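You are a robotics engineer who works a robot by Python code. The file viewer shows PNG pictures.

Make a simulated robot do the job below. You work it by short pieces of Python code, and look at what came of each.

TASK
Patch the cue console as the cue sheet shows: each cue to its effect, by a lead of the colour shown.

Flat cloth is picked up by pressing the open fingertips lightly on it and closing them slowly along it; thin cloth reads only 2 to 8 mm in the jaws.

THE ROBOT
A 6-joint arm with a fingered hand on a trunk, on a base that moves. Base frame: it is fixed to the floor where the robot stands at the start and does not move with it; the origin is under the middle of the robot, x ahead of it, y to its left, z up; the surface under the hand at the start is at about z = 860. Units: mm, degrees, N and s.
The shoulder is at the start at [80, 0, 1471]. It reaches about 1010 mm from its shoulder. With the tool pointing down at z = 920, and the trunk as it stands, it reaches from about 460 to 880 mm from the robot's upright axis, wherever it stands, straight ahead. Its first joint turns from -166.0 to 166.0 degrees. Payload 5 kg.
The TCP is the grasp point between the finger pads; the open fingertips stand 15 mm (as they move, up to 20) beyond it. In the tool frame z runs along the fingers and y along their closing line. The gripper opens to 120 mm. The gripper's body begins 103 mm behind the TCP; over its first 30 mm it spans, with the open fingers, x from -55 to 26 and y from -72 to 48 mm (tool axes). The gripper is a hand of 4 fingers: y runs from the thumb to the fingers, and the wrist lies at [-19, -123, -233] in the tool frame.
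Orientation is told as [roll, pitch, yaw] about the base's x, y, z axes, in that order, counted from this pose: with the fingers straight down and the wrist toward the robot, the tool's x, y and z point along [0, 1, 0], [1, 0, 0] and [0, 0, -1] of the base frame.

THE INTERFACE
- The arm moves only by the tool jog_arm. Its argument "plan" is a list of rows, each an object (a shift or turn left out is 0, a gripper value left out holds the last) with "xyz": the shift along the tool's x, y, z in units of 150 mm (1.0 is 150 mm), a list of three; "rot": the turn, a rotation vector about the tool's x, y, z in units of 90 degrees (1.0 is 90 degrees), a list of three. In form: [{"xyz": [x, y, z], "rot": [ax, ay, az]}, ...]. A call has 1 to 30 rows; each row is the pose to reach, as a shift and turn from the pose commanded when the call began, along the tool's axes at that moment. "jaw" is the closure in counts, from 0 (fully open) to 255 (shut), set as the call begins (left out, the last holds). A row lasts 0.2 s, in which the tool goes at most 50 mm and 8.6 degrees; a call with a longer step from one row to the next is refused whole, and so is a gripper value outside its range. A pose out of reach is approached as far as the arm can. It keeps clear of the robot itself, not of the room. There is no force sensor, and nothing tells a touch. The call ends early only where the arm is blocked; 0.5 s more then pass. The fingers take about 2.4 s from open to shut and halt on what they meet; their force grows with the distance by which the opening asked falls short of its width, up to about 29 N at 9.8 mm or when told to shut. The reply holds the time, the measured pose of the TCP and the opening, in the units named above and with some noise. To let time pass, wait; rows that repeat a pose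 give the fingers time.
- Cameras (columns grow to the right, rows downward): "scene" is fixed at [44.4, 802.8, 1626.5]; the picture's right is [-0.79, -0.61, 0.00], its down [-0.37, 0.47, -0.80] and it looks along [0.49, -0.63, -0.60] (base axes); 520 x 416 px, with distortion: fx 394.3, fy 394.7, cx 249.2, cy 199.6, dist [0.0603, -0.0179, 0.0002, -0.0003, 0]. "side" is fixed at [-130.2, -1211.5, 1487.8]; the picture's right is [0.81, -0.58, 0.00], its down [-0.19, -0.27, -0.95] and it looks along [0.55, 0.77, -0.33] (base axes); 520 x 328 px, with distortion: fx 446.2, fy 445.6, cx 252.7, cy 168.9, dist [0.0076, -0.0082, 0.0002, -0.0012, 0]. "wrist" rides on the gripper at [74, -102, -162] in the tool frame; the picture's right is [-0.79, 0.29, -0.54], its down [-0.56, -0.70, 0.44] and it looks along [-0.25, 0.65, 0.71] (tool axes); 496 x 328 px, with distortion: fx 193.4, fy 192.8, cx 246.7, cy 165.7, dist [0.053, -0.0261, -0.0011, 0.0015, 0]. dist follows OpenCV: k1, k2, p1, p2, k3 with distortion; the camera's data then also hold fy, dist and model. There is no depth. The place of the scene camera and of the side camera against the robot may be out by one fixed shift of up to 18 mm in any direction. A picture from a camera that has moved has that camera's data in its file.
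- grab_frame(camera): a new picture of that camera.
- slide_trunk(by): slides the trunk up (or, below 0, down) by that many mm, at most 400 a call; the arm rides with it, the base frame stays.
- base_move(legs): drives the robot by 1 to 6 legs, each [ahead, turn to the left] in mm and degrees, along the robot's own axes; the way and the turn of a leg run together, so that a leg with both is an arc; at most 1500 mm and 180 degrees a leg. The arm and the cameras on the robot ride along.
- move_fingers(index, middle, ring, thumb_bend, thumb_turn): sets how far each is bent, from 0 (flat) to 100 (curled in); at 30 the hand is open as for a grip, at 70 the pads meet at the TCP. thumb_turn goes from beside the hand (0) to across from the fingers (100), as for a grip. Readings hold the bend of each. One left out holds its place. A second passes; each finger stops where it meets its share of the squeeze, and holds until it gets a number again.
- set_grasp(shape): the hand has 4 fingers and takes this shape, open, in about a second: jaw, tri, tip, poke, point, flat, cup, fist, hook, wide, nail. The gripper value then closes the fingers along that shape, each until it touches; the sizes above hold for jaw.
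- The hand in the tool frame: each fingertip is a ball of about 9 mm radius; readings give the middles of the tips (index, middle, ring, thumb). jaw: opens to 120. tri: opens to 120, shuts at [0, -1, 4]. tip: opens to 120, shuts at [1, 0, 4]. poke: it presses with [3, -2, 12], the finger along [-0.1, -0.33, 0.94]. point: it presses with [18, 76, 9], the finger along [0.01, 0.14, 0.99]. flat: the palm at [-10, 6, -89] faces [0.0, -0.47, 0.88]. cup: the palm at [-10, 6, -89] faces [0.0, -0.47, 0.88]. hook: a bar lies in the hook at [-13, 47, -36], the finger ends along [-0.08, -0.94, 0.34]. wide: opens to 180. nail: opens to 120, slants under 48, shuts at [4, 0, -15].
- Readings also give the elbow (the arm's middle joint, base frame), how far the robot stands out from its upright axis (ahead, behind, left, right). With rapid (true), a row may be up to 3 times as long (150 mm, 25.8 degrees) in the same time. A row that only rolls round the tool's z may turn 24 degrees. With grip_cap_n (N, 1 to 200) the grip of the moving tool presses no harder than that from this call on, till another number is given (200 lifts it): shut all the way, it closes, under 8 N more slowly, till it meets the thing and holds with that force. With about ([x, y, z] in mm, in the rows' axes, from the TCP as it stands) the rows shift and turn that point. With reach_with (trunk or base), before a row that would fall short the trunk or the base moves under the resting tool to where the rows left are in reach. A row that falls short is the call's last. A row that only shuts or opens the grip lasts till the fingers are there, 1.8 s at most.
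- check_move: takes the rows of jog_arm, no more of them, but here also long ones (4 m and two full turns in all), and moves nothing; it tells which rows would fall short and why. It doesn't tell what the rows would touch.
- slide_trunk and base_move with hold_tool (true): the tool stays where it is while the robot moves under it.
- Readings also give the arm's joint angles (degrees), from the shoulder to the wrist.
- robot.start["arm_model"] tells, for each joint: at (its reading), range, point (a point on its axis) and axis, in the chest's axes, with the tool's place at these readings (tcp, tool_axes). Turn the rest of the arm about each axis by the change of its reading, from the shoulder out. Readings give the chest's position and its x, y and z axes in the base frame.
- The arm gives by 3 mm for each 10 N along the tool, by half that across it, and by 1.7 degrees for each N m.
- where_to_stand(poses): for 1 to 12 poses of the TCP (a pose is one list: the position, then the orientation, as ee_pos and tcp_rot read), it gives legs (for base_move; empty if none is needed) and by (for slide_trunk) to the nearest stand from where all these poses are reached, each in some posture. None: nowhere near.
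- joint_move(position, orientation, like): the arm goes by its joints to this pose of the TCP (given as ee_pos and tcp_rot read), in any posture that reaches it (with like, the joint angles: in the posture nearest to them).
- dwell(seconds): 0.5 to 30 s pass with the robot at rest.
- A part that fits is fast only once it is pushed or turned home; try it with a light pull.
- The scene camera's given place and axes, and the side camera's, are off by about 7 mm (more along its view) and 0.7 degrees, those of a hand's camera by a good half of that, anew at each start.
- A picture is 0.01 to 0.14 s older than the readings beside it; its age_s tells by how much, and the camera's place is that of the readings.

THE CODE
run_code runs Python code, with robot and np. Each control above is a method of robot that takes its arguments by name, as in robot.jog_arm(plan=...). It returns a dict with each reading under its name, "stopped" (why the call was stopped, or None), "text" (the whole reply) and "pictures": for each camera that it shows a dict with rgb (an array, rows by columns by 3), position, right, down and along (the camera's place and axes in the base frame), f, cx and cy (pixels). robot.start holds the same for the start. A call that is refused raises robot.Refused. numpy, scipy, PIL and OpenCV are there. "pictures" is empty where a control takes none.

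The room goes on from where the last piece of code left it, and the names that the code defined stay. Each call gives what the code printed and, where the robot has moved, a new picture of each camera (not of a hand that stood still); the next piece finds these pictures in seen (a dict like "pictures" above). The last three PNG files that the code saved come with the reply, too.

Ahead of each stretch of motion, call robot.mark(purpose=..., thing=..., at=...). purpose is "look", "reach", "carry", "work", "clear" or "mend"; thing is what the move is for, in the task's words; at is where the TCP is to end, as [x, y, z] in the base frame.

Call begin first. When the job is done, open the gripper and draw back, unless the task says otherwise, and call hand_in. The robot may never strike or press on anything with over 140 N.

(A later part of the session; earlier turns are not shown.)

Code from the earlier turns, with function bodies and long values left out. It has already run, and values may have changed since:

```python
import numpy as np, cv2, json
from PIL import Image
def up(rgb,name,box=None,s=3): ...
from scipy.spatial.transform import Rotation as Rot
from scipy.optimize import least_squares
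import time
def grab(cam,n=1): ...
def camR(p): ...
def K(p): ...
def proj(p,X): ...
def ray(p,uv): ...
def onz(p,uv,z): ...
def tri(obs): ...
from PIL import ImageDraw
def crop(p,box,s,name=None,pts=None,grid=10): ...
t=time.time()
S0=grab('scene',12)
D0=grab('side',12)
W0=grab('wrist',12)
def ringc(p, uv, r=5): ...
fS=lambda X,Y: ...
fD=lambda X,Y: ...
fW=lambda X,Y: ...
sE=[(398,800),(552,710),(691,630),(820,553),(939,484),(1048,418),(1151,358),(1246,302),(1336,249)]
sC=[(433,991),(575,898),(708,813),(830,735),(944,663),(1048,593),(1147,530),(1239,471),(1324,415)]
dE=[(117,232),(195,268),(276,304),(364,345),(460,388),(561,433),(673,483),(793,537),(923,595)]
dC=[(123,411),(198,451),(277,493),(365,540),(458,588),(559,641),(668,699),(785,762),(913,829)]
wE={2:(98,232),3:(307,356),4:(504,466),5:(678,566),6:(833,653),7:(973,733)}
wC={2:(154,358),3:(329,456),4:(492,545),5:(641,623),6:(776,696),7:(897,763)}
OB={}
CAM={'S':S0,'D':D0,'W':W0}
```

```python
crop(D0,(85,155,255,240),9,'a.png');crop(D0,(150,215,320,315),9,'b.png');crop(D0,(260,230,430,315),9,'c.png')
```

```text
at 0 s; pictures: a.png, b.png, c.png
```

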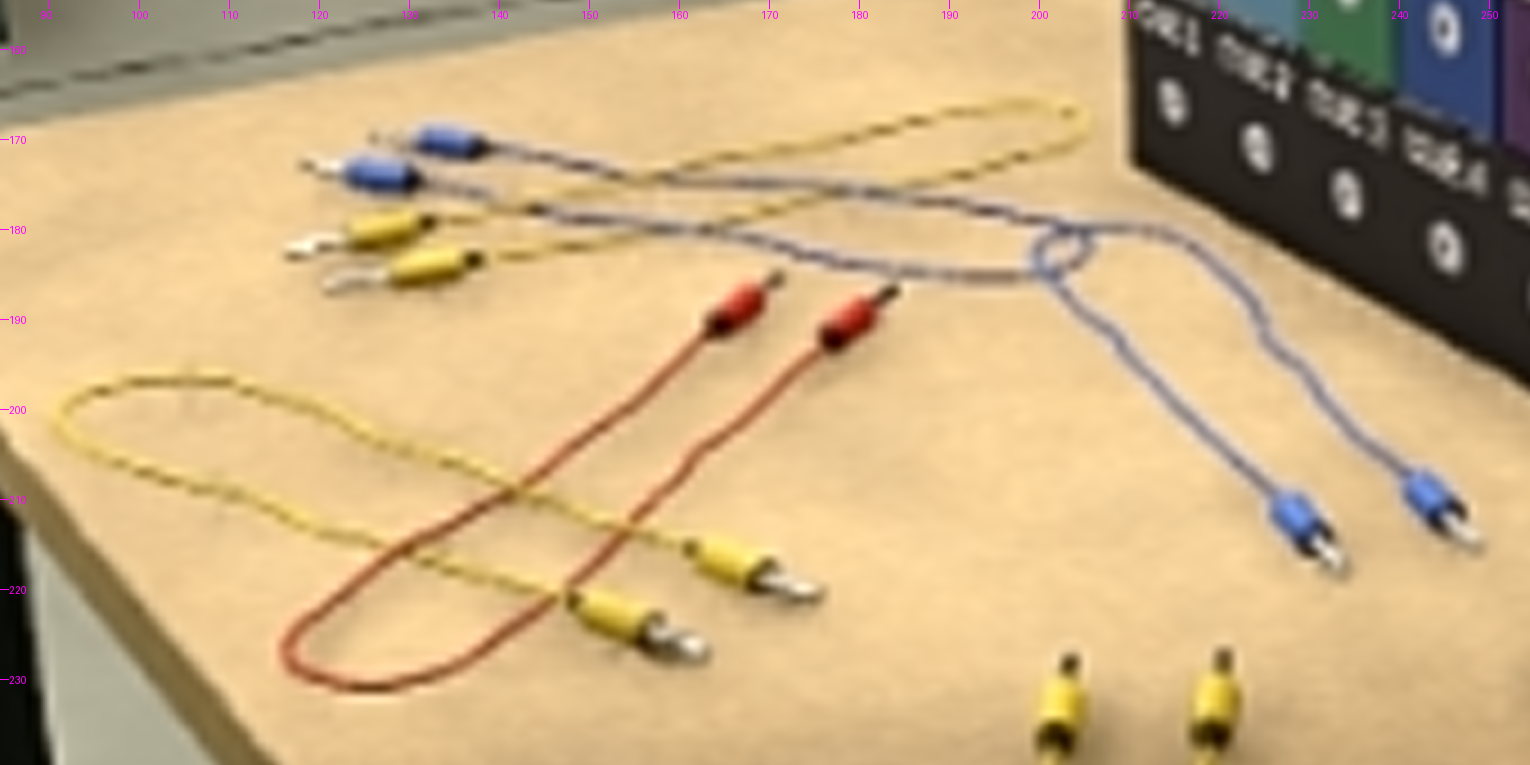

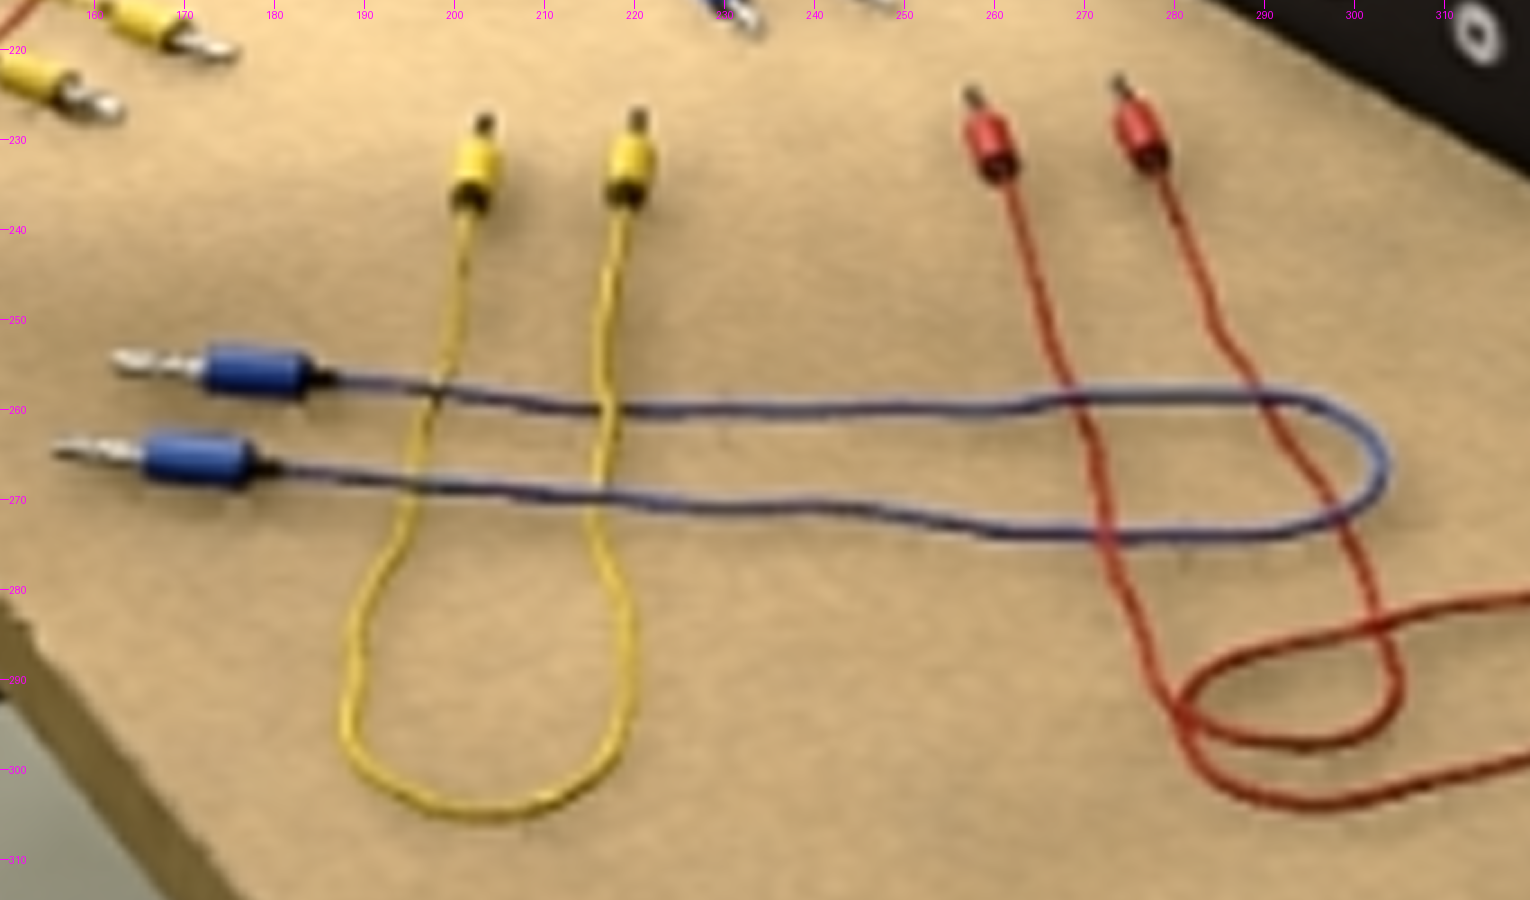

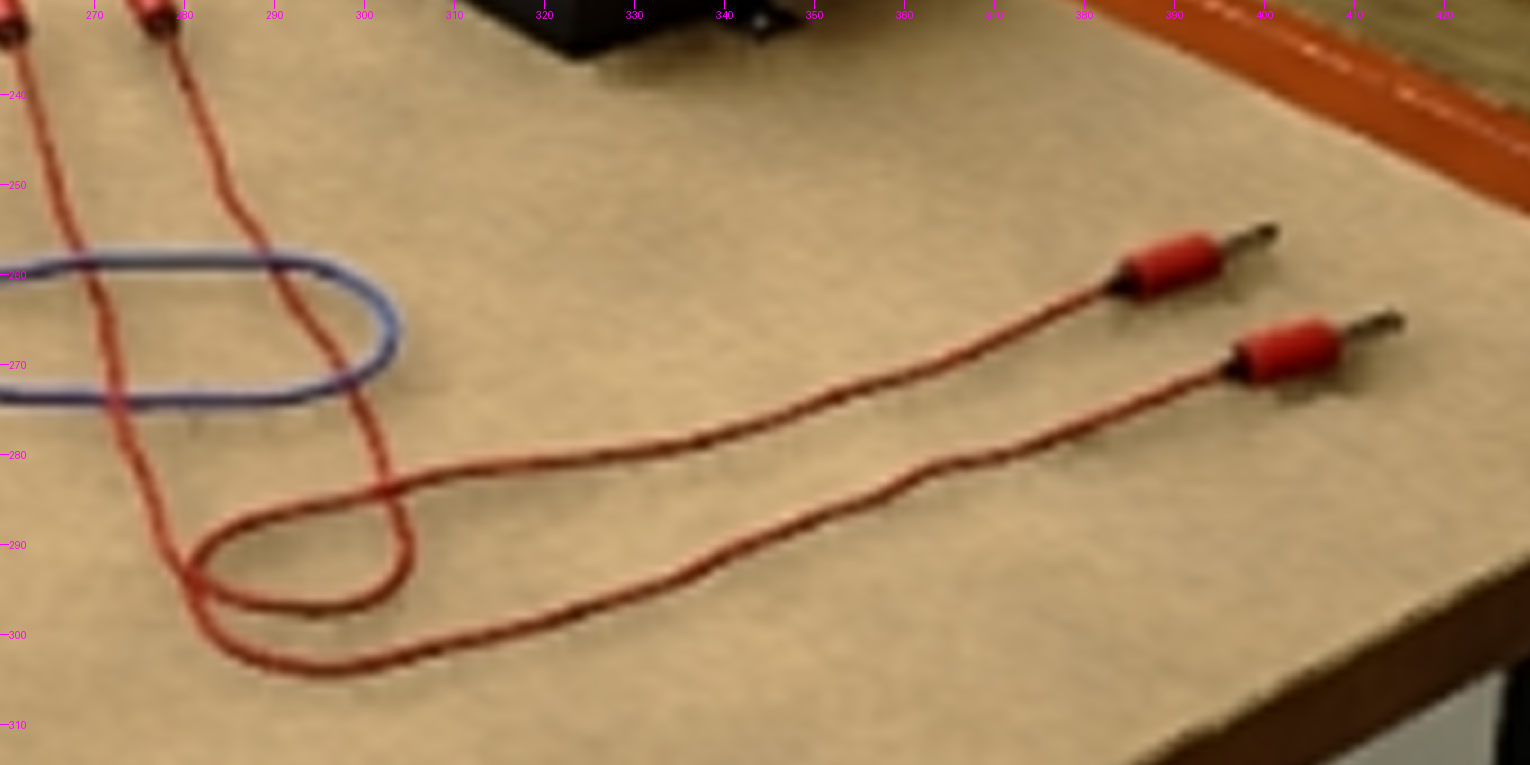

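```python
def patch(p,uv,r,s=8):
    u,v=uv
    M=np.array([[s,0,-(u-r)*s],[0,s,-(v-r)*s]],float);n=int(2*r*s)+1
    return cv2.warpAffine(p['rgb'].astype(np.float32),M,(n,n),flags=cv2.INTER_CUBIC,borderMode=cv2.BORDER_REPLICATE)
def bodyc(p,uv,col,r=10,s=8):
    a=patch(p,uv,r,s)+1
    R,G,B=a[...,0],a[...,1],a[...,2]
    if col=='b': sc=(B-R)/(R+G+B+60)
    elif col=='r': sc=(R-G)/(R+G+B+60)
    else: sc=(G-B)/(R+G+B+200)
    c=r*s;hi=np.median(sc[c-s:c+s,c-s:c+s]);bg=np.median(sc)
    m=(sc>(hi+bg)/2).astype(np.uint8)
    m=cv2.morphologyEx(m,cv2.MORPH_OPEN,cv2.getStructuringElement(cv2.MORPH_ELLIPSE,(int(2.6*s)|1,)*2))
    n,lab,st,ce=cv2.connectedComponentsWithStats(m)
    k=lab[c,c]
    if k==0: k=1+np.argmax(st[1:,4])
    return np.array(uv)+(ce[k]-c)/s
# name: (scene body, scene pin tip, scene tail, side body, side tip, side tail)
gA=lambda X,Y:(110-0.5+(X+0.5)/9,240-0.5+(Y+0.5)/9)
gB=lambda X,Y:(210-0.5+(X+0.5)/8,200-0.5+(Y+0.5)/8)
gC=lambda X,Y:(255-0.5+(X+0.5)/8,110-0.5+(Y+0.5)/8)
hA=lambda X,Y:(85-0.5+(X+0.5)/9,155-0.5+(Y+0.5)/9)
hB=lambda X,Y:(150-0.5+(X+0.5)/9,215-0.5+(Y+0.5)/9)
hC=lambda X,Y:(260-0.5+(X+0.5)/9,230-0.5+(Y+0.5)/9)
PL={
'bL1':(gA(424,965),gA(378,1155),gA(446,880),hA(448,142),hA(368,134),hA(484,147)),
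'bL2':(gA(633,990),gA(586,1178),gA(657,902),hA(378,174),hA(300,165),hA(416,178)),
'yL1':(gA(925,847),gA(1075,944),gA(858,798),hA(382,231),hA(285,250),hA(428,221)),
'yL2':(gA(1080,697),gA(1212,798),gA(1019,648),hA(428,267),hA(322,286),hA(474,259)),
'rM1':(gB(210,546),gB(72,546),gB(272,547),hA(738,307),hA(782,274),hA(714,326)),
'rM2':(gB(215,431),gB(82,429),gB(277,433),hA(852,319),hA(898,287),hA(830,340)),
'yM1':(gB(872,300),gB(899,230),gB(854,341),hA(732,562),hA(825,595),hA(690,548)),
'yM2':(gB(1029,338),gB(1048,263),gB(1015,378),hA(618,617),hA(710,655),hA(572,600)),
'bM1':(gC(130,648),gC(211,612),gC(92,668),hA(1430,497),hA(1484,545),None),
'bM2':(gC(219,706),gC(298,671),gC(180,727),hA(1298,520),hA(1348,572),None),
'rN1':(gC(368,467),gC(277,487),gC(410,459),hB(1140,130),hB(1116,76),hB(1152,163)),
'rN2':(gC(430,526),gC(338,550),gC(472,516),hB(990,140),hB(968,88),hB(1000,172)),
'yR1':(gC(592,681),gC(486,697),gC(641,674),hB(632,165),hB(640,110),hB(626,197)),
'yR2':(gC(657,753),gC(546,773),gC(707,745),hB(477,170),hB(487,116),hB(470,201)),
'bR1':(gC(1019,777),gC(1065,853),gC(997,745),hB(255,370),hB(110,360),hB(322,377)),
'bR2':(gC(1149,770),gC(1200,845),gC(1124,737),hB(196,459),hB(53,449),hB(265,467)),
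'rR1':(gC(468,127),gC(401,101),gC(497,139),hC(1175,265),hC(1279,230),hC(1120,284)),
'rR2':(gC(536,99),gC(474,75),gC(565,112),hC(1290,351),hC(1404,319),hC(1235,368)),
}
wP={'bM1':(458,826),'bM2':(335,943),'rN1':(805,980),'rN2':(711,1075),'rR1':(1306,922),'rR2':(1357,970)}
for k,v in PL.items():
    o={'S':bodyc(S0,v[0],k[0]),'D':bodyc(D0,v[3],k[0])}
    if k in wP: o['W']=bodyc(W0,fW(*wP[k]),k[0],r=14)
    OB[k]=o
    X,e=tri([(CAM[c],o[c]) for c in 'SD'])
    print(k,X.round(1),np.round(e,1),(o['S']-v[0]).round(1),(o['D']-v[3]).round(1),(proj(W0,X)[0]-o['W']).round(1) if 'W' in o else '')
R0=np.array([[0,1,0],[1,0,0],[0,0,-1.]])
def Rrpy(rpy): return Rot.from_euler('xyz',rpy,degrees=True).as_matrix()@R0
def rpyR(R): return Rot.from_matrix(R@R0.T).as_euler('xyz',degrees=True)
tips=np.array(robot.start['ee_pos'])+np.array(robot.start['fingertips'])@Rrpy(robot.start['tcp_rot']).T
crop(S0,(240,20,320,90),12,'a.png',proj(S0,tips));crop(D0,(240,60,320,125),12,'b.png',proj(D0,tips));crop(W0,(190,130,330,310),7,'c.png',proj(W0,tips))
```

```text
bL1 [499.  535.2 867.6] [3.3 3.3] [0.3 0.1] [-0.2 -0. ] 
bL2 [456.3 508.8 867.5] [3.1 3.1] [ 0.3 -0.4] [0.1 0.1] 
yL1 [433.  437.3 863.7] [1.5 1.5] [-0.6 -0.5] [0.9 0.4] 
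yL2 [424.5 387.2 874.2] [2.6 2.6] [-0.6 -0.4] [-2.1 -1.8] 
rM1 [514.9 255.1 866.9] [0.3 0.3] [0.2 0. ] [0.3 0.2] 
rM2 [545.7 213.8 867.1] [0.3 0.3] [0.4 0.2] [-0.1  0.5] 
yM1 [401.8  23.5 869.9] [1.3 1.3] [-0.2  0.2] [-0.8  0.3] 
yM2 [350.2   5.4 869.7] [0.8 0.8] [-0.2 -0.1] [-0.7  0.2] 
bM1 [637.9 -77.2 872.3] [1. 1.] [0.3 0.2] [-0.3 -0.2] [15.   5.5]
bM2 [587.3 -65.  872.3] [0.7 0.7] [-0.1  0.4] [-0.3 -0.4] [16.4  5.3]
rN1 [ 636.2 -258.4  871.8] [0.5 0.5] [0.4 0.1] [0.2 0.8] [12.2  5.2]
rN2 [ 590.5 -234.9  871.3] [0. 0.] [0.3 0.1] [0.2 0.8] [13.2  2.8]
yR1 [ 481.6 -178.5  872.1] [2.9 2.9] [ 0.5 -0. ] [ 0.1 -0.3] 
yR2 [ 438.  -152.   872.1] [3.4 3.4] [ 0.7 -0. ] [ 0.3 -0.4] 
bR1 [ 321.9 -224.4  869.6] [1.5 1.5] [-0.3 -0.1] [0.1 0.3] 
bR2 [ 285.  -259.5  869.9] [2.2 2.2] [-0.4 -0.1] [ 0. -0.] 
rR1 [ 772.2 -572.9  874.3] [0.8 0.8] [0.1 0.1] [-0.2  0.4] [9.1 6.7]
rR2 [ 760.3 -622.8  874.7] [1. 1.] [-0.1  0.1] [-0.1  0.4] [9.  6.6]
at 0 s; pictures: a.png, b.png, c.png
```

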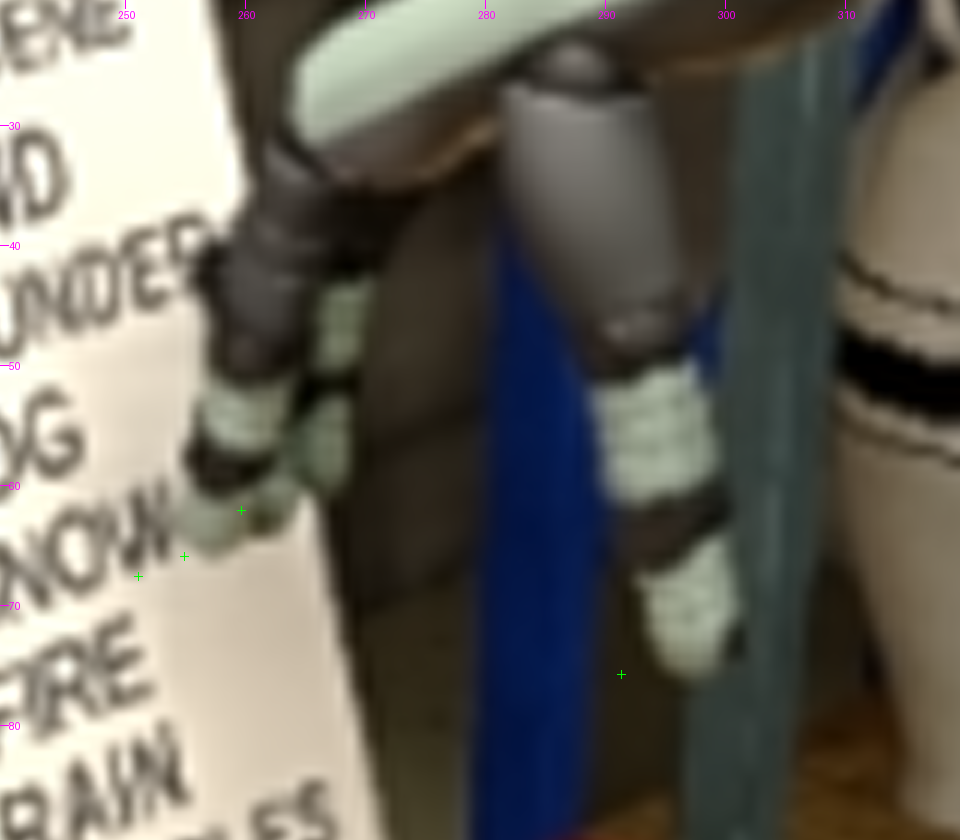

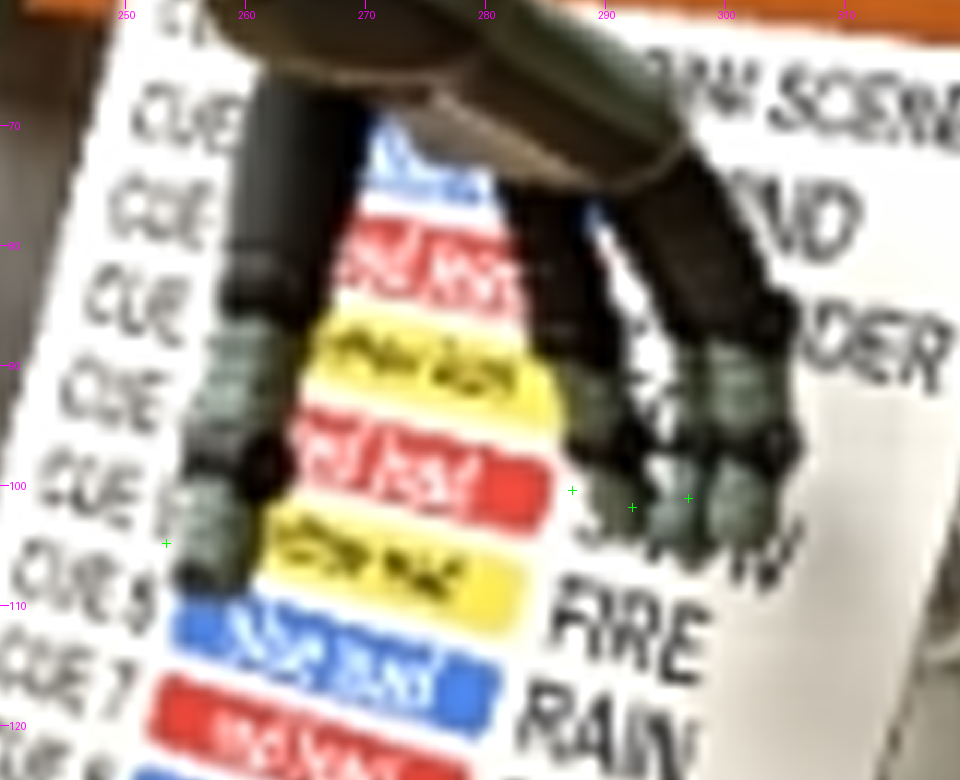

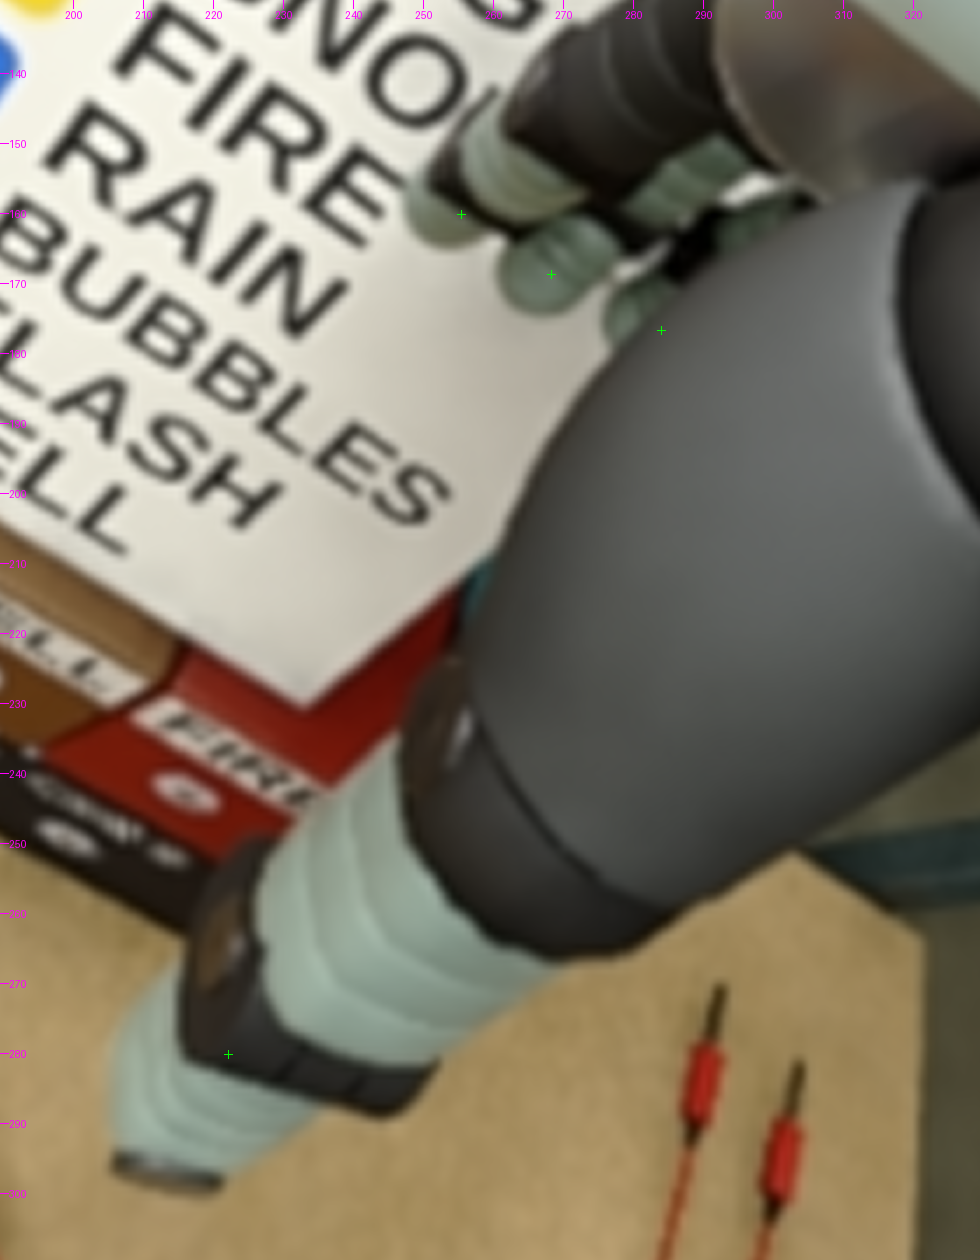

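```python
for k in ('yL1','yL2','yM1','yM2'):
    OB[k]['D']=np.array(PL[k][3])+[0.0,0.2]; 
for k in ('yL1','yL2'): OB[k]['S']=np.array(PL[k][0])
def adj(p,x,frame=np.eye(3)):
    q=dict(p);dR=Rot.from_rotvec(frame@np.radians(x[3:6])).as_matrix()
    q['position']=np.array(p['position'])+frame@x[:3]
    Rc=camR(p);u,_,vt=np.linalg.svd(Rc);Rc=(u@vt)@dR.T
    q['right'],q['down'],q['along']=Rc
    return q
def sock(c,k):
    x0,y0,zc,ze,th,pitch=c
    i=int(k[1])-5;a=np.radians(th)
    return np.array([x0+i*pitch*np.sin(a),y0-i*pitch*np.cos(a),zc if k[0]=='C' else ze])
pk=list(PL)
tipS={0:(257.3,62.5),3:(297,71.5)};tipD={0:(301.3,102.3),1:(296.3,103),2:(291,101.3),3:(257.3,105.3)};tipW={0:(253.5,158.5),1:(267,168),2:(282,175.5)}
Rt0=Rrpy(robot.start['tcp_rot'])
def unpack(x): return x[:6],x[6:12],x[12:18],x[18:24],x[24],x[25:].reshape(-1,2)
def res(x):
    xs,xd,xw,c,zp,P=unpack(x)
    C={'S':adj(S0,xs),'D':adj(D0,xd),'W':adj(W0,xw,Rt0)};r=[]
    for k,o in OB.items():
        X=sock(c,k) if k[0] in 'CE' else np.r_[P[pk.index(k)],zp]
        for cn,uv in o.items():
            sg=(0.12 if cn!='W' else 0.3) if k[0] in 'CE' else 0.4
            r+=list((proj(C[cn],X)[0]-uv)/sg)
    for cn,tt in(('S',tipS),('D',tipD),('W',tipW)):
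        for i,uv in tt.items(): r+=list((proj(C[cn],tips[i])[0]-uv)/1.2)
    r+=list(xs[:3]/12)+list(xs[3:]/0.6)+list(xd[:3]/12)+list(xd[3:]/0.6)+list(xw[:3]/3)+list(xw[3:]/0.35)+[(zp-868)/5]
    return np.array(r)
x0=np.r_[np.zeros(18),741,-14,907,1002,-2,76,868,np.concatenate([onz(S0,OB[k]['S'],868)[0,:2] for k in pk])]
sol=least_squares(res,x0,loss='soft_l1');xs,xd,xw,CON,zp,P=unpack(sol.x)
sd=np.sqrt(np.diag(np.linalg.inv(sol.jac.T@sol.jac)))
np.set_printoptions(suppress=True,precision=2,linewidth=160)
print(sol.cost,len(sol.fun));print(xs,xd,xw,CON,zp,sep='\n');print(sd[:25])
Sa,Da=adj(S0,xs),adj(D0,xd)
PLUG={}
for k,pp in zip(pk,P):
    v=PL[k];tS=onz(Sa,v[1],zp)[0];tD=onz(Da,v[4],zp)[0];bS=onz(Sa,v[2],zp)[0]
    d=tS-bS;ang=np.degrees(np.arctan2(d[1],d[0]))
    d2=tD-(onz(Da,v[5],zp)[0] if v[5] is not None else np.r_[pp,zp])
    PLUG[k]=(pp.copy(),ang)
    print(k,pp,'ang %.1f %.1f'%(ang,np.degrees(np.arctan2(d2[1],d2[0]))),'tip %.1f %.1f tail %.1f'%(np.linalg.norm(tS[:2]-pp),np.linalg.norm(tD[:2]-pp),np.linalg.norm(bS[:2]-pp)))
# top view
def topview(p,z=860,name=None,s=1.0,xr=(150,1000),yr=(-800,800)):
    ys=np.arange(yr[1],yr[0],-1/s);xx=np.arange(xr[1],xr[0],-1/s)
    Y,X=np.meshgrid(ys,xx);uv=proj(p,np.c_[X.ravel(),Y.ravel(),np.full(X.size,z)]).reshape(*X.shape,2).astype(np.float32)
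    o=cv2.remap(p['rgb'].astype(np.float32),uv[...,0],uv[...,1],cv2.INTER_CUBIC)
    im=Image.fromarray(np.clip(o,0,255).astype(np.uint8));d=ImageDraw.Draw(im)
    st=100 if s<2.5 else 20
    for y in range(int(np.ceil(yr[0]/st))*st,int(yr[1]),st): d.line([(yr[1]-y)*s,0,(yr[1]-y)*s,10],fill=(255,0,255));d.text(((yr[1]-y)*s-8,11),str(y),fill=(255,0,255))
    for x in range(int(np.ceil(xr[0]/st))*st,int(xr[1]),st): d.line([0,(xr[1]-x)*s,10,(xr[1]-x)*s],fill=(255,0,255));d.text((11,(xr[1]-x)*s-5),str(x),fill=(255,0,255))
    if name: im.save(name)
    return im
topview(Sa,zp-4,'a.png');topview(Da,zp-4,'b.png')
```

```text
51.31949054201459 217
[-7.16 12.09 -0.87  0.18  0.39  0.93]
[-2.74  9.93 -3.66  0.14 -0.23  0.26]
[-3.2   0.43  2.57 -0.4  -0.15  0.1 ]
[742.06  12.67 902.78 998.04  -1.05  76.47]
865.8373386590533
[6.62 7.38 3.46 0.07 0.12 0.27 7.51 8.51 2.98 0.05 0.11 0.26 1.46 1.83 1.63 0.19 0.12 0.26 1.85 1.6  2.87 2.32 0.26 0.52 3.1 ]
bL1 [492.53 557.22] ang 127.1 127.4 tip 46.2 43.5 tail 23.0
bL2 [450.08 530.3 ] ang 123.7 127.8 tip 46.5 44.2 tail 22.5
yL1 [423.12 460.54] ang -176.9 180.0 tip 46.0 43.8 tail 22.1
yL2 [422.32 404.31] ang 177.4 175.0 tip 45.2 45.0 tail 21.6
rM1 [509.47 279.53] ang 38.6 38.6 tip 45.0 44.6 tail 20.0
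rM2 [541.38 238.53] ang 37.3 37.4 tip 45.8 45.1 tail 20.2
yM1 [401.9   45.56] ang -73.7 -70.6 tip 42.8 44.9 tail 20.7
yM2 [350.09  26.88] ang -71.8 -72.6 tip 42.7 46.5 tail 20.5
bM1 [640.6  -51.58] ang -103.2 -98.5 tip 44.6 45.2 tail 20.3
bM2 [589.53 -40.28] ang -104.1 -101.0 tip 44.2 47.8 tail 18.7
rN1 [ 640.04 -232.59] ang 59.6 62.6 tip 46.7 48.9 tail 19.0
rN2 [ 591.45 -211.44] ang 62.5 63.8 tip 49.9 49.9 tail 16.7
yR1 [ 483.51 -154.91] ang 52.6 54.7 tip 47.0 47.6 tail 20.1
yR2 [ 439.2  -129.21] ang 54.3 55.7 tip 49.1 47.3 tail 19.6
bR1 [ 323.18 -201.62] ang 135.6 136.1 tip 46.9 46.0 tail 20.2
bR2 [ 286.58 -237.36] ang 136.2 136.0 tip 46.8 43.1 tail 20.8
rR1 [ 782.66 -546.81] ang -5.6 -6.0 tip 44.1 45.1 tail 19.6
rR2 [ 770.86 -597.51] ang -7.5 -10.2 tip 42.2 44.3 tail 19.8
at 0 s; pictures: a.png, b.png
```

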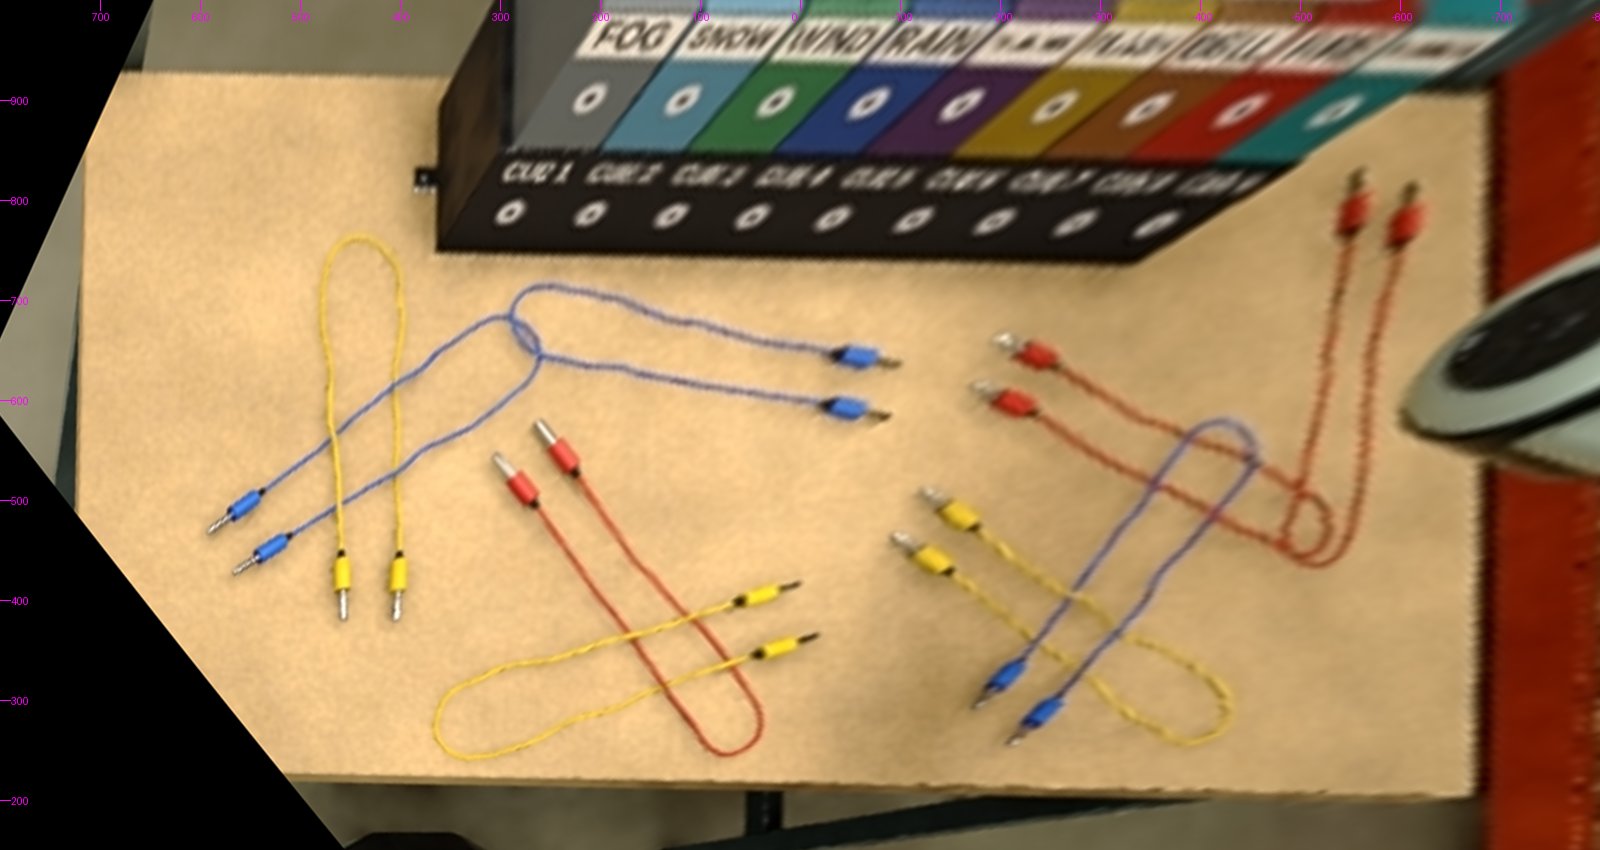

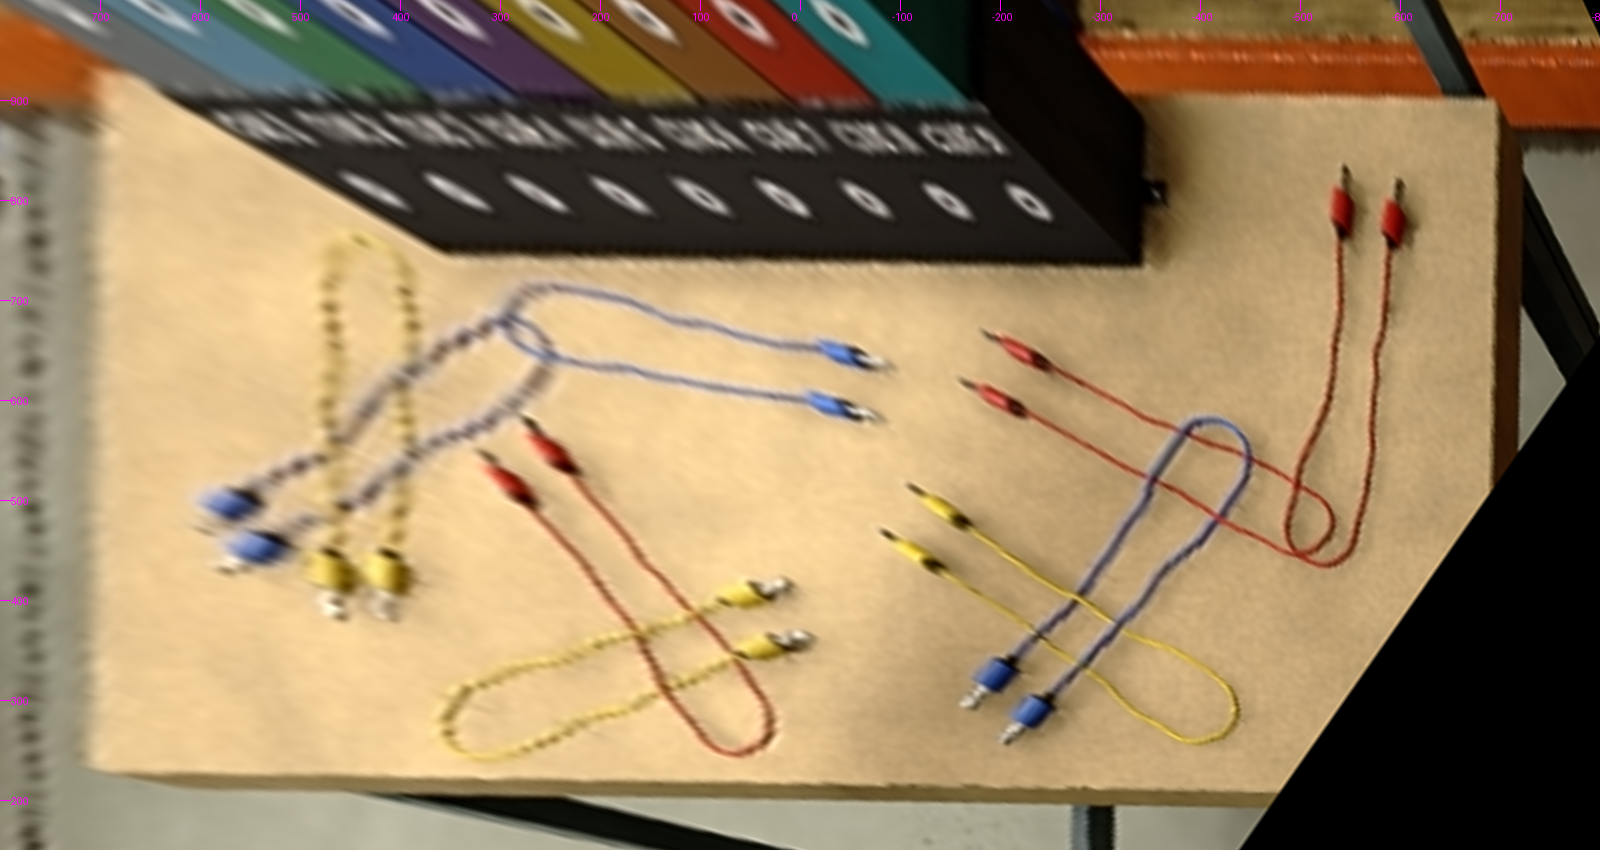

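```python
AM=robot.start['arm_model']
JI=[0,1,3,4,5,6]
q_at=np.array(AM['at'])[JI];JP=np.array(AM['point'])[JI];JA=np.array(AM['axis'])[JI];JA/=np.linalg.norm(JA,axis=1,keepdims=True);JR=np.array(AM['range'])[JI]
Tt=np.array(AM['tcp']);TR=np.array(AM['tool_axes']).T
def rod(a,t):
    Kx=np.array([[0,-a[2],a[1]],[a[2],0,-a[0]],[-a[1],a[0],0]]);return np.eye(3)+np.sin(t)*Kx+(1-np.cos(t))*Kx@Kx
def fk(q,ch=(0,0,1470.9),full=False):
    R=np.eye(3);t=np.array(ch,float);P=[];A=[]
    for i in range(6):
        P.append(R@JP[i]+t);A.append(R@JA[i])
        Ri=rod(JA[i],np.radians(q[i]-q_at[i]));t=t+R@(JP[i]-Ri@JP[i]);R=R@Ri
    if full: return R@Tt+t,R@TR,np.array(P),np.array(A)
    return R@Tt+t,R@TR
def ik(p,R,q0,ch=(0,0,1470.9),it=40):
    q=np.array(q0,float)
    for _ in range(it):
        pp,RR,P,A=fk(q,ch,True)
        e=np.r_[p-pp,Rot.from_matrix(R@RR.T).as_rotvec()*300]
        if np.linalg.norm(e)<0.02:break
        J=np.r_[np.cross(A,pp-P).T,A.T*300]
        dq=np.degrees(J.T@np.linalg.solve(J@J.T+25*np.eye(6),e))
        q+=dq*min(1,20/np.abs(dq).max())
    return q,np.linalg.norm(e)
rng=np.random.default_rng(0)
def allik(p,R,ch=(0,0,1470.9),n=14):
    out=[]
    for i in range(n):
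        q0=np.array([-np.degrees(np.arctan2(p[1],p[0]-80)),60,80,rng.uniform(-170,170),rng.uniform(-110,110),rng.uniform(-170,170)])
        q,e=ik(p,R,q0,ch);q=(q+180)%360-180
        if e<0.1 and q[2]>0 and abs(q[0])<130 and not any(np.abs(q-o).max()<2 for o in out): out.append(q)
    return sorted(out,key=lambda q:q[4])
def marg(q): return np.minimum(q-JR[:,0],JR[:,1]-q).min()
def Rg(ang,tilt,roll=0):
    # pin heading ang (deg), pin along the tool's +x side, hand leaned back by tilt, rolled about the pin
    return Rot.from_euler('z',ang,degrees=True).as_matrix()@Rot.from_euler('x',roll,degrees=True).as_matrix()@Rot.from_euler('y',-tilt,degrees=True).as_matrix()@np.array([[1,0,0],[0,-1,0],[0,0,-1.]])
print(Rg(0,25));print(fk(q_at,full=True)[2])
for tilt in (25,):
  for k,(pp,ang) in PLUG.items():
    if k[-1]=='2' and k!='bR2':continue
    print(k,[(q.round(0),round(marg(q)),fk(q,full=True)[2][2].round(0)) for q in allik(np.r_[pp,870],Rg(ang,tilt))])
  for k in ('C1','C5','C9','E1','E5','E9'):
    print(k,[(q.round(0),round(marg(q)),fk(q,full=True)[2][2].round(0)) for q in allik(sock(CON,k)-[20,0,0],Rg(-1,tilt))])
```

```text
[[ 0.91  0.    0.42]
 [ 0.   -1.    0.  ]
 [ 0.42  0.   -0.91]]
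[[  79.8    0.1 1576. ]
 [  79.8    0.1 1471. ]
 [ 374.6  -96.3 1204.4]
 [ 460.6 -124.5 1276. ]
 [ 577.3 -162.6 1471.8]
 [ 619.4 -162.6 1415.9]]
bL1 [(array([-45.,  25.,  63.,  19., -49.,   9.]), 61, array([ 227.,  149., 1120.])), (array([ -45.,   25.,   63., -161.,   49., -171.]), 1, array([ 227.,  149., 1120.]))]
yL1 [(array([-36.,  31.,  53.,  44., -83., -53.]), 32, array([ 276.,  145., 1143.])), (array([ -36.,   31.,   54., -136.,   83.,  127.]), 28, array([ 276.,  145., 1143.]))]
rM1 [(array([-49.,   3.,  95., -41., -83., 109.]), 32, array([ 118.,   45., 1066.])), (array([-49.,   3.,  95., 139.,  83., -71.]), 25, array([ 118.,   45., 1066.]))]
yM1 [(array([ -25.,   10.,   86.,  -20., -136., -172.]), -21, array([ 178.,   46., 1077.])), (array([-25.,  10.,  86., 160., 136.,   8.]), -21, array([ 178.,   46., 1077.]))]
bM1 []
rN1 [(array([ 34.,  14.,  80.,  26., -59.,  -2.]), 56, array([ 193.,  -77., 1086.])), (array([  34.,   14.,   80., -154.,   59.,  178.]), -6, array([ 193.,  -77., 1086.]))]
yR1 [(array([ 36., -12., 110.,  22., -60.,   5.]), 37, array([  40.,   30., 1065.])), (array([  36.,  -12.,  110., -158.,   60., -175.]), -3, array([  40.,   30., 1065.]))]
bR1 [(array([  57.,    9.,   88.,   37., -122.,  -81.]), -7, array([ 134.,  -84., 1074.])), (array([  57.,    9.,   88., -143.,  122.,   99.]), -7, array([ 134.,  -84., 1074.]))]
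bR2 [(array([  63.,   11.,   85.,   34., -126.,  -88.]), -11, array([ 131., -101., 1078.])), (array([  63.,   11.,   85., -146.,  126.,   92.]), -11, array([ 131., -101., 1078.]))]
rR1 []
C1 []
C5 [(array([-15.,  24.,  70., -42., -84., 115.]), 31, array([ 277.,   52., 1117.])), (array([-15.,  24.,  70., 138.,  84., -65.]), 26, array([ 277.,   52., 1117.]))]
C9 [(array([ 18.,  25.,  69., -32., -64.,  88.]), 51, array([ 277.,  -63., 1118.])), (array([ 18.,  25.,  69., 148.,  64., -92.]), 16, array([ 277.,  -63., 1118.]))]
E1 [(array([-40.,  57.,  27., -43., -93., 141.]), 22, array([ 358.,  231., 1279.])), (array([-40.,  56.,  27., 137.,  93., -39.]), 22, array([ 357.,  231., 1279.]))]
E5 [(array([-15.,  26.,  84., -42., -95., 104.]), 20, array([ 286.,   54., 1122.])), (array([-15.,  26.,  84., 138.,  95., -76.]), 20, array([ 286.,   54., 1122.]))]
E9 [(array([ 18.,  26.,  83., -29., -77.,  80.]), 38, array([ 285.,  -66., 1124.])), (array([  18.,   26.,   83.,  151.,   77., -100.]), 13, array([ 285.,  -66., 1124.]))]
at 0 s; pictures: none, as the robot has not moved
```

```python
SH=JP[1].copy();WR=JP[4].copy();EL=JP[2].copy()
wr_tool=TR.T@(WR-Tt)
h0=np.array([WR[0]-SH[0],WR[1]-SH[1],0]);az0=np.arctan2(h0[1],h0[0]);h0/=np.linalg.norm(h0)
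u=EL-SH;f=WR-EL
L1=np.hypot(u@h0,u[2]);L2=np.hypot(f@h0,f[2]);a10=np.arctan2(u[2],u@h0);a20=np.arctan2(f[2],f@h0)
print(wr_tool,L1,L2)
def Rz(a): return Rot.from_euler('z',a,degrees=True).as_matrix()
Wb=np.array([JA[3],JA[4],np.cross(JA[3],JA[4])]).T   # wrist basis: x=J4 axis, y=J5 axis
th0=np.arctan2(-(Wb[:,2]@JA[5]),Wb[:,0]@JA[5])
Ry0=rod(np.array([0,1.,0]),th0)
def aik(p,R,ch=(0,0,1470.9),hd=0,flip=False):
    Rh=rod(np.array([0,0,1.]),-np.radians(hd));p=Rh@(np.asarray(p)-ch);R=Rh@R
    w=p+R@wr_tool-SH;r=np.hypot(w[0],w[1]);d=np.hypot(r,w[2])
    if d>L1+L2-0.5: return None
    el=np.arctan2(w[2],r);a1=el-np.arccos((L1*L1+d*d-L2*L2)/(2*L1*d));a2=el+np.arccos((L2*L2+d*d-L1*L1)/(2*L2*d))
    d1=-(np.arctan2(w[1],w[0])-az0);d2=a1-a10;d3=(a2-a1)-(a20-a10)
    R3=rod(JA[0],d1)@rod(JA[1],d2)@rod(JA[2],d3)
    M=Wb.T@R3.T@R@TR.T@Wb@Ry0   # = Rx(a) Ry(b) Rx(c)
    b=np.arccos(np.clip(M[0,0],-1,1))*(1 if flip else -1);s=np.sign(b)
    a=np.arctan2(s*M[1,0],-s*M[2,0]);c=np.arctan2(s*M[0,1],s*M[0,2])
    q=q_at+np.degrees([d1,d2,d3,a,b-th0,c])
    return (q+180)%360-180
print(np.degrees(th0),aik(np.r_[PLUG['yL1'][0],870],Rg(PLUG['yL1'][1],25)))
def score(p,R,sx,sy,zs=(1561,1520,1470,1420,1370)):
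    best=(-99,None,None)
    for z in zs:
        q=aik(p,R,np.array([sx-80,sy,z]))
        if q is None: continue
        m=min(marg(q),q[2]-12)
        if m>best[0]:best=(m,z,q)
    return best
sys_=list(range(600,-601,-100))
for k in ('yM1','yM2','bM1','bM2','bR1','bR2','rR1','bL1','yL1','rM1','C1','C9','E1','E9'):
    p,R=(np.r_[PLUG[k][0],870],Rg(PLUG[k][1],22)) if k in PLUG else (sock(CON,k)-[20,0,0],Rg(-1,22))
    print(k,'     '+' '.join('%8d'%y for y in sys_))
    for sx in (250,170,80,0,-100,-200):
        row=[score(p,R,sx,sy) for sy in sys_]
        print('%8d'%sx,' '.join(('%3d/%4d'%(m,q[5]) if m>0 else '       .') for m,z,q in row))
```

```text
82  19/ -78  29/ -72  31/ -68  39/ -58  44/ -43  46/ -35  47/ -22
bR2           600      500      400      300      200      100        0     -100     -200     -300     -400     -500     -600
     250        .        .        .        .   6/-126        .        .        .        .   5/-112  19/ -59  29/  37  42/  48
     170        .        .        .        .        .   2/-114        .        .   4/ -96  18/ -83  29/ -54  35/ -11  45/  17
      80        .        .        .        .   6/-109   9/-107   3/ -98   4/ -90  11/ -81  25/ -68  41/ -49  44/ -25  50/  -4
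       0        .        .        .        .   5/-101  11/-106  10/ -92  11/ -83  17/ -73  28/ -61  41/ -47  52/ -30  58/ -14
    -100        .        .        .        .        .  13/ -92  22/ -91  19/ -79  23/ -69  31/ -58  41/ -47  51/ -35  60/ -24
    -200        .        .        .        .        .   6/ -86  19/ -81  24/ -75  32/ -70  37/ -59  44/ -50  48/ -41  50/ -28
rR1           600      500      400      300      200      100        0     -100     -200     -300     -400     -500     -600
     250        .        .        .        .        .  22/  61  52/  62  54/  75  57/  88  55/ 102  46/ 112  38/ 122  31/ 132
     170        .        .        .        .        .        .  29/  72  48/  75  48/  90  46/ 103  44/ 111  38/ 120  33/ 130
      80        .        .        .        .        .        .        .  13/  90  38/  89  39/  94  39/ 106  33/ 114  31/ 123
       0        .        .        .        .        .        .        .        .        .        .   8/ 115        .        .
    -100        .        .        .        .        .        .        .        .        .        .        .        .        .
    -200        .        .        .        .        .        .        .        .        .        .        .        .        .
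bL1           600      500      400      300      200      100        0     -100     -200     -300     -400     -500     -600
     250  18/ -73  31/ -61  43/ -42  45/ -17  51/   5  61/  21  66/  32  57/  38  43/  42        .        .        .        .
     170  23/ -66  34/ -54  47/ -40  53/ -23  59/  -5  64/   8  61/  22  53/  29  29/  34        .        .        .        .
      80  29/ -62  37/ -52  47/ -40  56/ -27  62/ -15  59/   0  56/  13  46/  21        .        .        .        .        .
       0  36/ -62  42/ -52  49/ -42  53/ -32  55/ -17  53/  -4  52/   8  21/  10        .        .        .        .        .
    -100  34/ -55  37/ -45  43/ -36  47/ -28  49/ -16  43/  -6  14/  -6        .        .        .        .        .        .
    -200  11/ -56  29/ -43  33/ -35  29/ -29  12/ -27        .        .        .        .        .        .        .        .
yL1           600      500      400      300      200      100        0     -100     -200     -300     -400     -500     -600
     250        .        .   4/ -92  15/ -76  27/ -62  36/ -52  45/ -46  47/ -39  41/ -30        .        .        .        .
     170        .        .   5/ -90  14/ -77  24/ -66  34/ -58  43/ -54  41/ -42  35/ -34        .        .        .        .
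      80   4/-114   4/-102   9/ -90  16/ -80  25/ -72  34/ -67  32/ -59  32/ -47        .        .        .        .        .
       0   8/-111  15/-105  16/ -94  22/ -86  24/ -80  25/ -63  30/ -56        .        .        .        .        .        .
    -100   0/-103   5/ -96  10/ -94  11/ -87  20/ -74  19/ -66        .        .        .        .        .        .        .
    -200        .        .        .        .        .        .        .        .        .        .        .        .        .
rM1           600      500      400      300      200      100        0     -100     -200     -300     -400     -500     -600
     250  53/ -24  43/ -17  33/   5  29/  83  35/ 119  31/ 128  24/ 133  23/ 137  27/ 144  23/ 143        .        .        .
     170  58/ -10  48/   2  42/  31  39/  75  43/ 103  40/ 116  32/ 124  30/ 130  30/ 140  22/ 132        .        .        .
      80  67/   2  56/  18  51/  43  49/  71  51/  93  47/ 107  41/ 116  39/ 125  29/ 124  25/ 125        .        .        .
       0  65/  13  67/  28  61/  49  59/  70  59/  88  52/ 102  48/ 113  41/ 118  31/ 117        .        .        .        .
    -100  57/  24  62/  36  64/  52  63/  68  58/  82  54/  94  44/ 100  39/ 106  19/ 115        .        .        .        .
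    -200  47/  30  54/  40  58/  52  54/  63  51/  74  49/  85  43/  92  13/ 108        .        .        .        .        .
C1           600      500      400      300      200      100        0     -100     -200     -300     -400     -500     -600
     250  56/  85  47/  97  38/ 110  28/ 121  22/ 131  19/ 141  18/ 153   7/ 149        .        .        .        .        .
     170  57/  90  48/ 100  40/ 111  33/ 121  28/ 131  28/ 142  18/ 143        .        .        .        .        .        .
      80  48/  88  48/ 101  41/ 110  36/ 119  31/ 130  22/ 135   9/ 139        .        .        .        .        .        .
       0  42/  86  41/  97  36/ 104  32/ 113  24/ 118        .        .        .        .        .        .        .        .
    -100        .        .        .        .        .        .        .        .        .        .        .        .        .
    -200        .        .        .        .        .        .        .        .        .        .        .        .        .
C9           600      500      400      300      200      100        0     -100     -200     -300     -400     -500     -600
     250        .        .  31/  43  54/  48  57/  59  64/  71  57/  82  48/  95  38/ 108  29/ 120  21/ 130  18/ 140  20/ 151
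     170        .        .        .  44/  54  52/  61  57/  75  57/  88  49/  99  41/ 109  33/ 119  28/ 129  26/ 140  18/ 148
      80        .        .        .        .  43/  67  49/  75  48/  86  48/  99  43/ 114  38/ 123  32/ 127  25/ 132  16/ 134
       0        .        .        .        .        .  34/  81  42/  85  41/  95  37/ 109  31/ 117  29/ 121  15/ 129        .
    -100        .        .        .        .        .        .        .        .        .        .        .        .        .
    -200        .        .        .        .        .        .        .        .        .        .        .        .        .
E1           600      500      400      300      200      100        0     -100     -200     -300     -400     -500     -600
     250  42/  76  34/  87  25/  99  17/ 110  10/ 120   6/ 129   6/ 140   8/ 149        .        .        .        .        .
     170  43/  81  35/  90  28/ 100  21/ 110  16/ 119  14/ 129  17/ 142   8/ 142        .        .        .        .        .
      80  47/  87  40/  95  33/ 103  28/ 112  25/ 122  23/ 135  13/ 132        .        .        .        .        .        .
       0  43/  87  42/  98  36/ 105  33/ 114  25/ 118  16/ 120        .        .        .        .        .        .        .
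    -100        .  14/  99  15/ 105        .        .        .        .        .        .        .        .        .        .
    -200        .        .        .        .        .        .        .        .        .        .        .        .        .
E9           600      500      400      300      200      100        0     -100     -200     -300     -400     -500     -600
     250        .        .  44/  41  53/  48  55/  56  49/  64  43/  74  35/  86  26/  98  17/ 109  10/ 119   5/ 129   5/ 139
     170        .        .  20/  49  49/  52  53/  61  51/  71  43/  79  36/  89  28/  99  21/ 108  15/ 118  13/ 128  14/ 140
      80        .        .        .  28/  60  46/  64  50/  76  47/  86  40/  93  33/ 102  28/ 111  24/ 120  24/ 132  17/ 134
       0        .        .        .        .  24/  72  41/  77  42/  85  42/  96  38/ 108  32/ 117  29/ 122  19/ 122        .
    -100        .        .        .        .        .        .        .  23/  95  25/ 101  16/ 110        .        .        .
    -200        .        .        .        .        .        .        .        .        .        .        .        .        .
at 0 s; pictures: none, as the robot has not moved
```

```python
print(wr_tool,L1,L2,np.degrees(th0),aik(np.r_[PLUG['yL1'][0],870],Rg(PLUG['yL1'][1],25)))
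for k in ('yM1','yM2','bM1','bM2'):
    p,R=(np.r_[PLUG[k][0],870],Rg(PLUG[k][1],22))
    print(k,'     '+' '.join('%8d'%y for y in sys_[:9]))
    for sx in (250,170,80,0,-100,-200):
        row=[score(p,R,sx,sy) for sy in sys_[:9]]
        print('%8d'%sx,' '.join(('%3d/%4d'%(m,q[5]) if m>0 else '       .') for m,z,q in row))
```

```text
[ -19.41 -122.97 -233.01] 408.9933494694086 342.03178201770334 -111.88880434022892 [-36.43  31.2   53.49  43.86 -83.35 -52.95]
yM1           600      500      400      300      200      100        0     -100     -200
     250  42/ 122  33/ 124  26/ 131  16/ 144   4/ 162        .        .        .        .
     170  35/ 131  30/ 131  21/ 137  11/ 148   2/ 162        .        .        .        .
      80  27/ 128  30/ 141  19/ 144  10/ 152   2/ 164        .        .        .   5/-146
       0  25/ 133  25/ 145  19/ 152  13/ 158   4/ 167        .   1/-169   8/-158        .
    -100        .  14/ 139  17/ 154   8/ 156   1/ 164        .        .        .        .
    -200        .        .        .        .   3/ 168        .        .        .        .
yM2           600      500      400      300      200      100        0     -100     -200
     250  47/ 114  40/ 116  33/ 123  24/ 136  10/ 157        .        .        .        .
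     170  42/ 123  35/ 124  26/ 130  17/ 141   6/ 157        .        .        .        .
      80  36/ 127  32/ 133  22/ 137  13/ 146   4/ 159        .        .        .        .
       0  28/ 131  27/ 136  23/ 144  13/ 151   5/ 161        .        .        .   8/-150
    -100  10/ 135  18/ 135  21/ 150  12/ 154   5/ 162        .        .   4/-164        .
    -200        .        .  11/ 145   9/ 154   4/ 167        .        .        .        .
bM1           600      500      400      300      200      100        0     -100     -200
     250        .        .   6/ 162   1/ 168        .   3/-167   1/-157   2/-146        .
     170        .        .        .        .        .        .        .        .        .
      80        .        .        .        .        .        .        .        .        .
       0        .        .        .        .        .        .        .        .        .
    -100        .        .        .        .        .        .        .        .        .
    -200        .        .        .        .        .        .        .        .        .
bM2           600      500      400      300      200      100        0     -100     -200
     250        .   5/ 152   6/ 161   2/ 169        .        .        .        .   1/-132
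     170        .        .        .        .        .   8/-163   8/-154        .        .
      80        .        .        .        .        .        .        .        .        .
       0        .        .        .        .        .        .        .        .        .
    -100        .        .        .        .        .        .        .        .        .
    -200        .        .        .        .        .        .        .        .        .
at 0 s; pictures: none, as the robot has not moved
```

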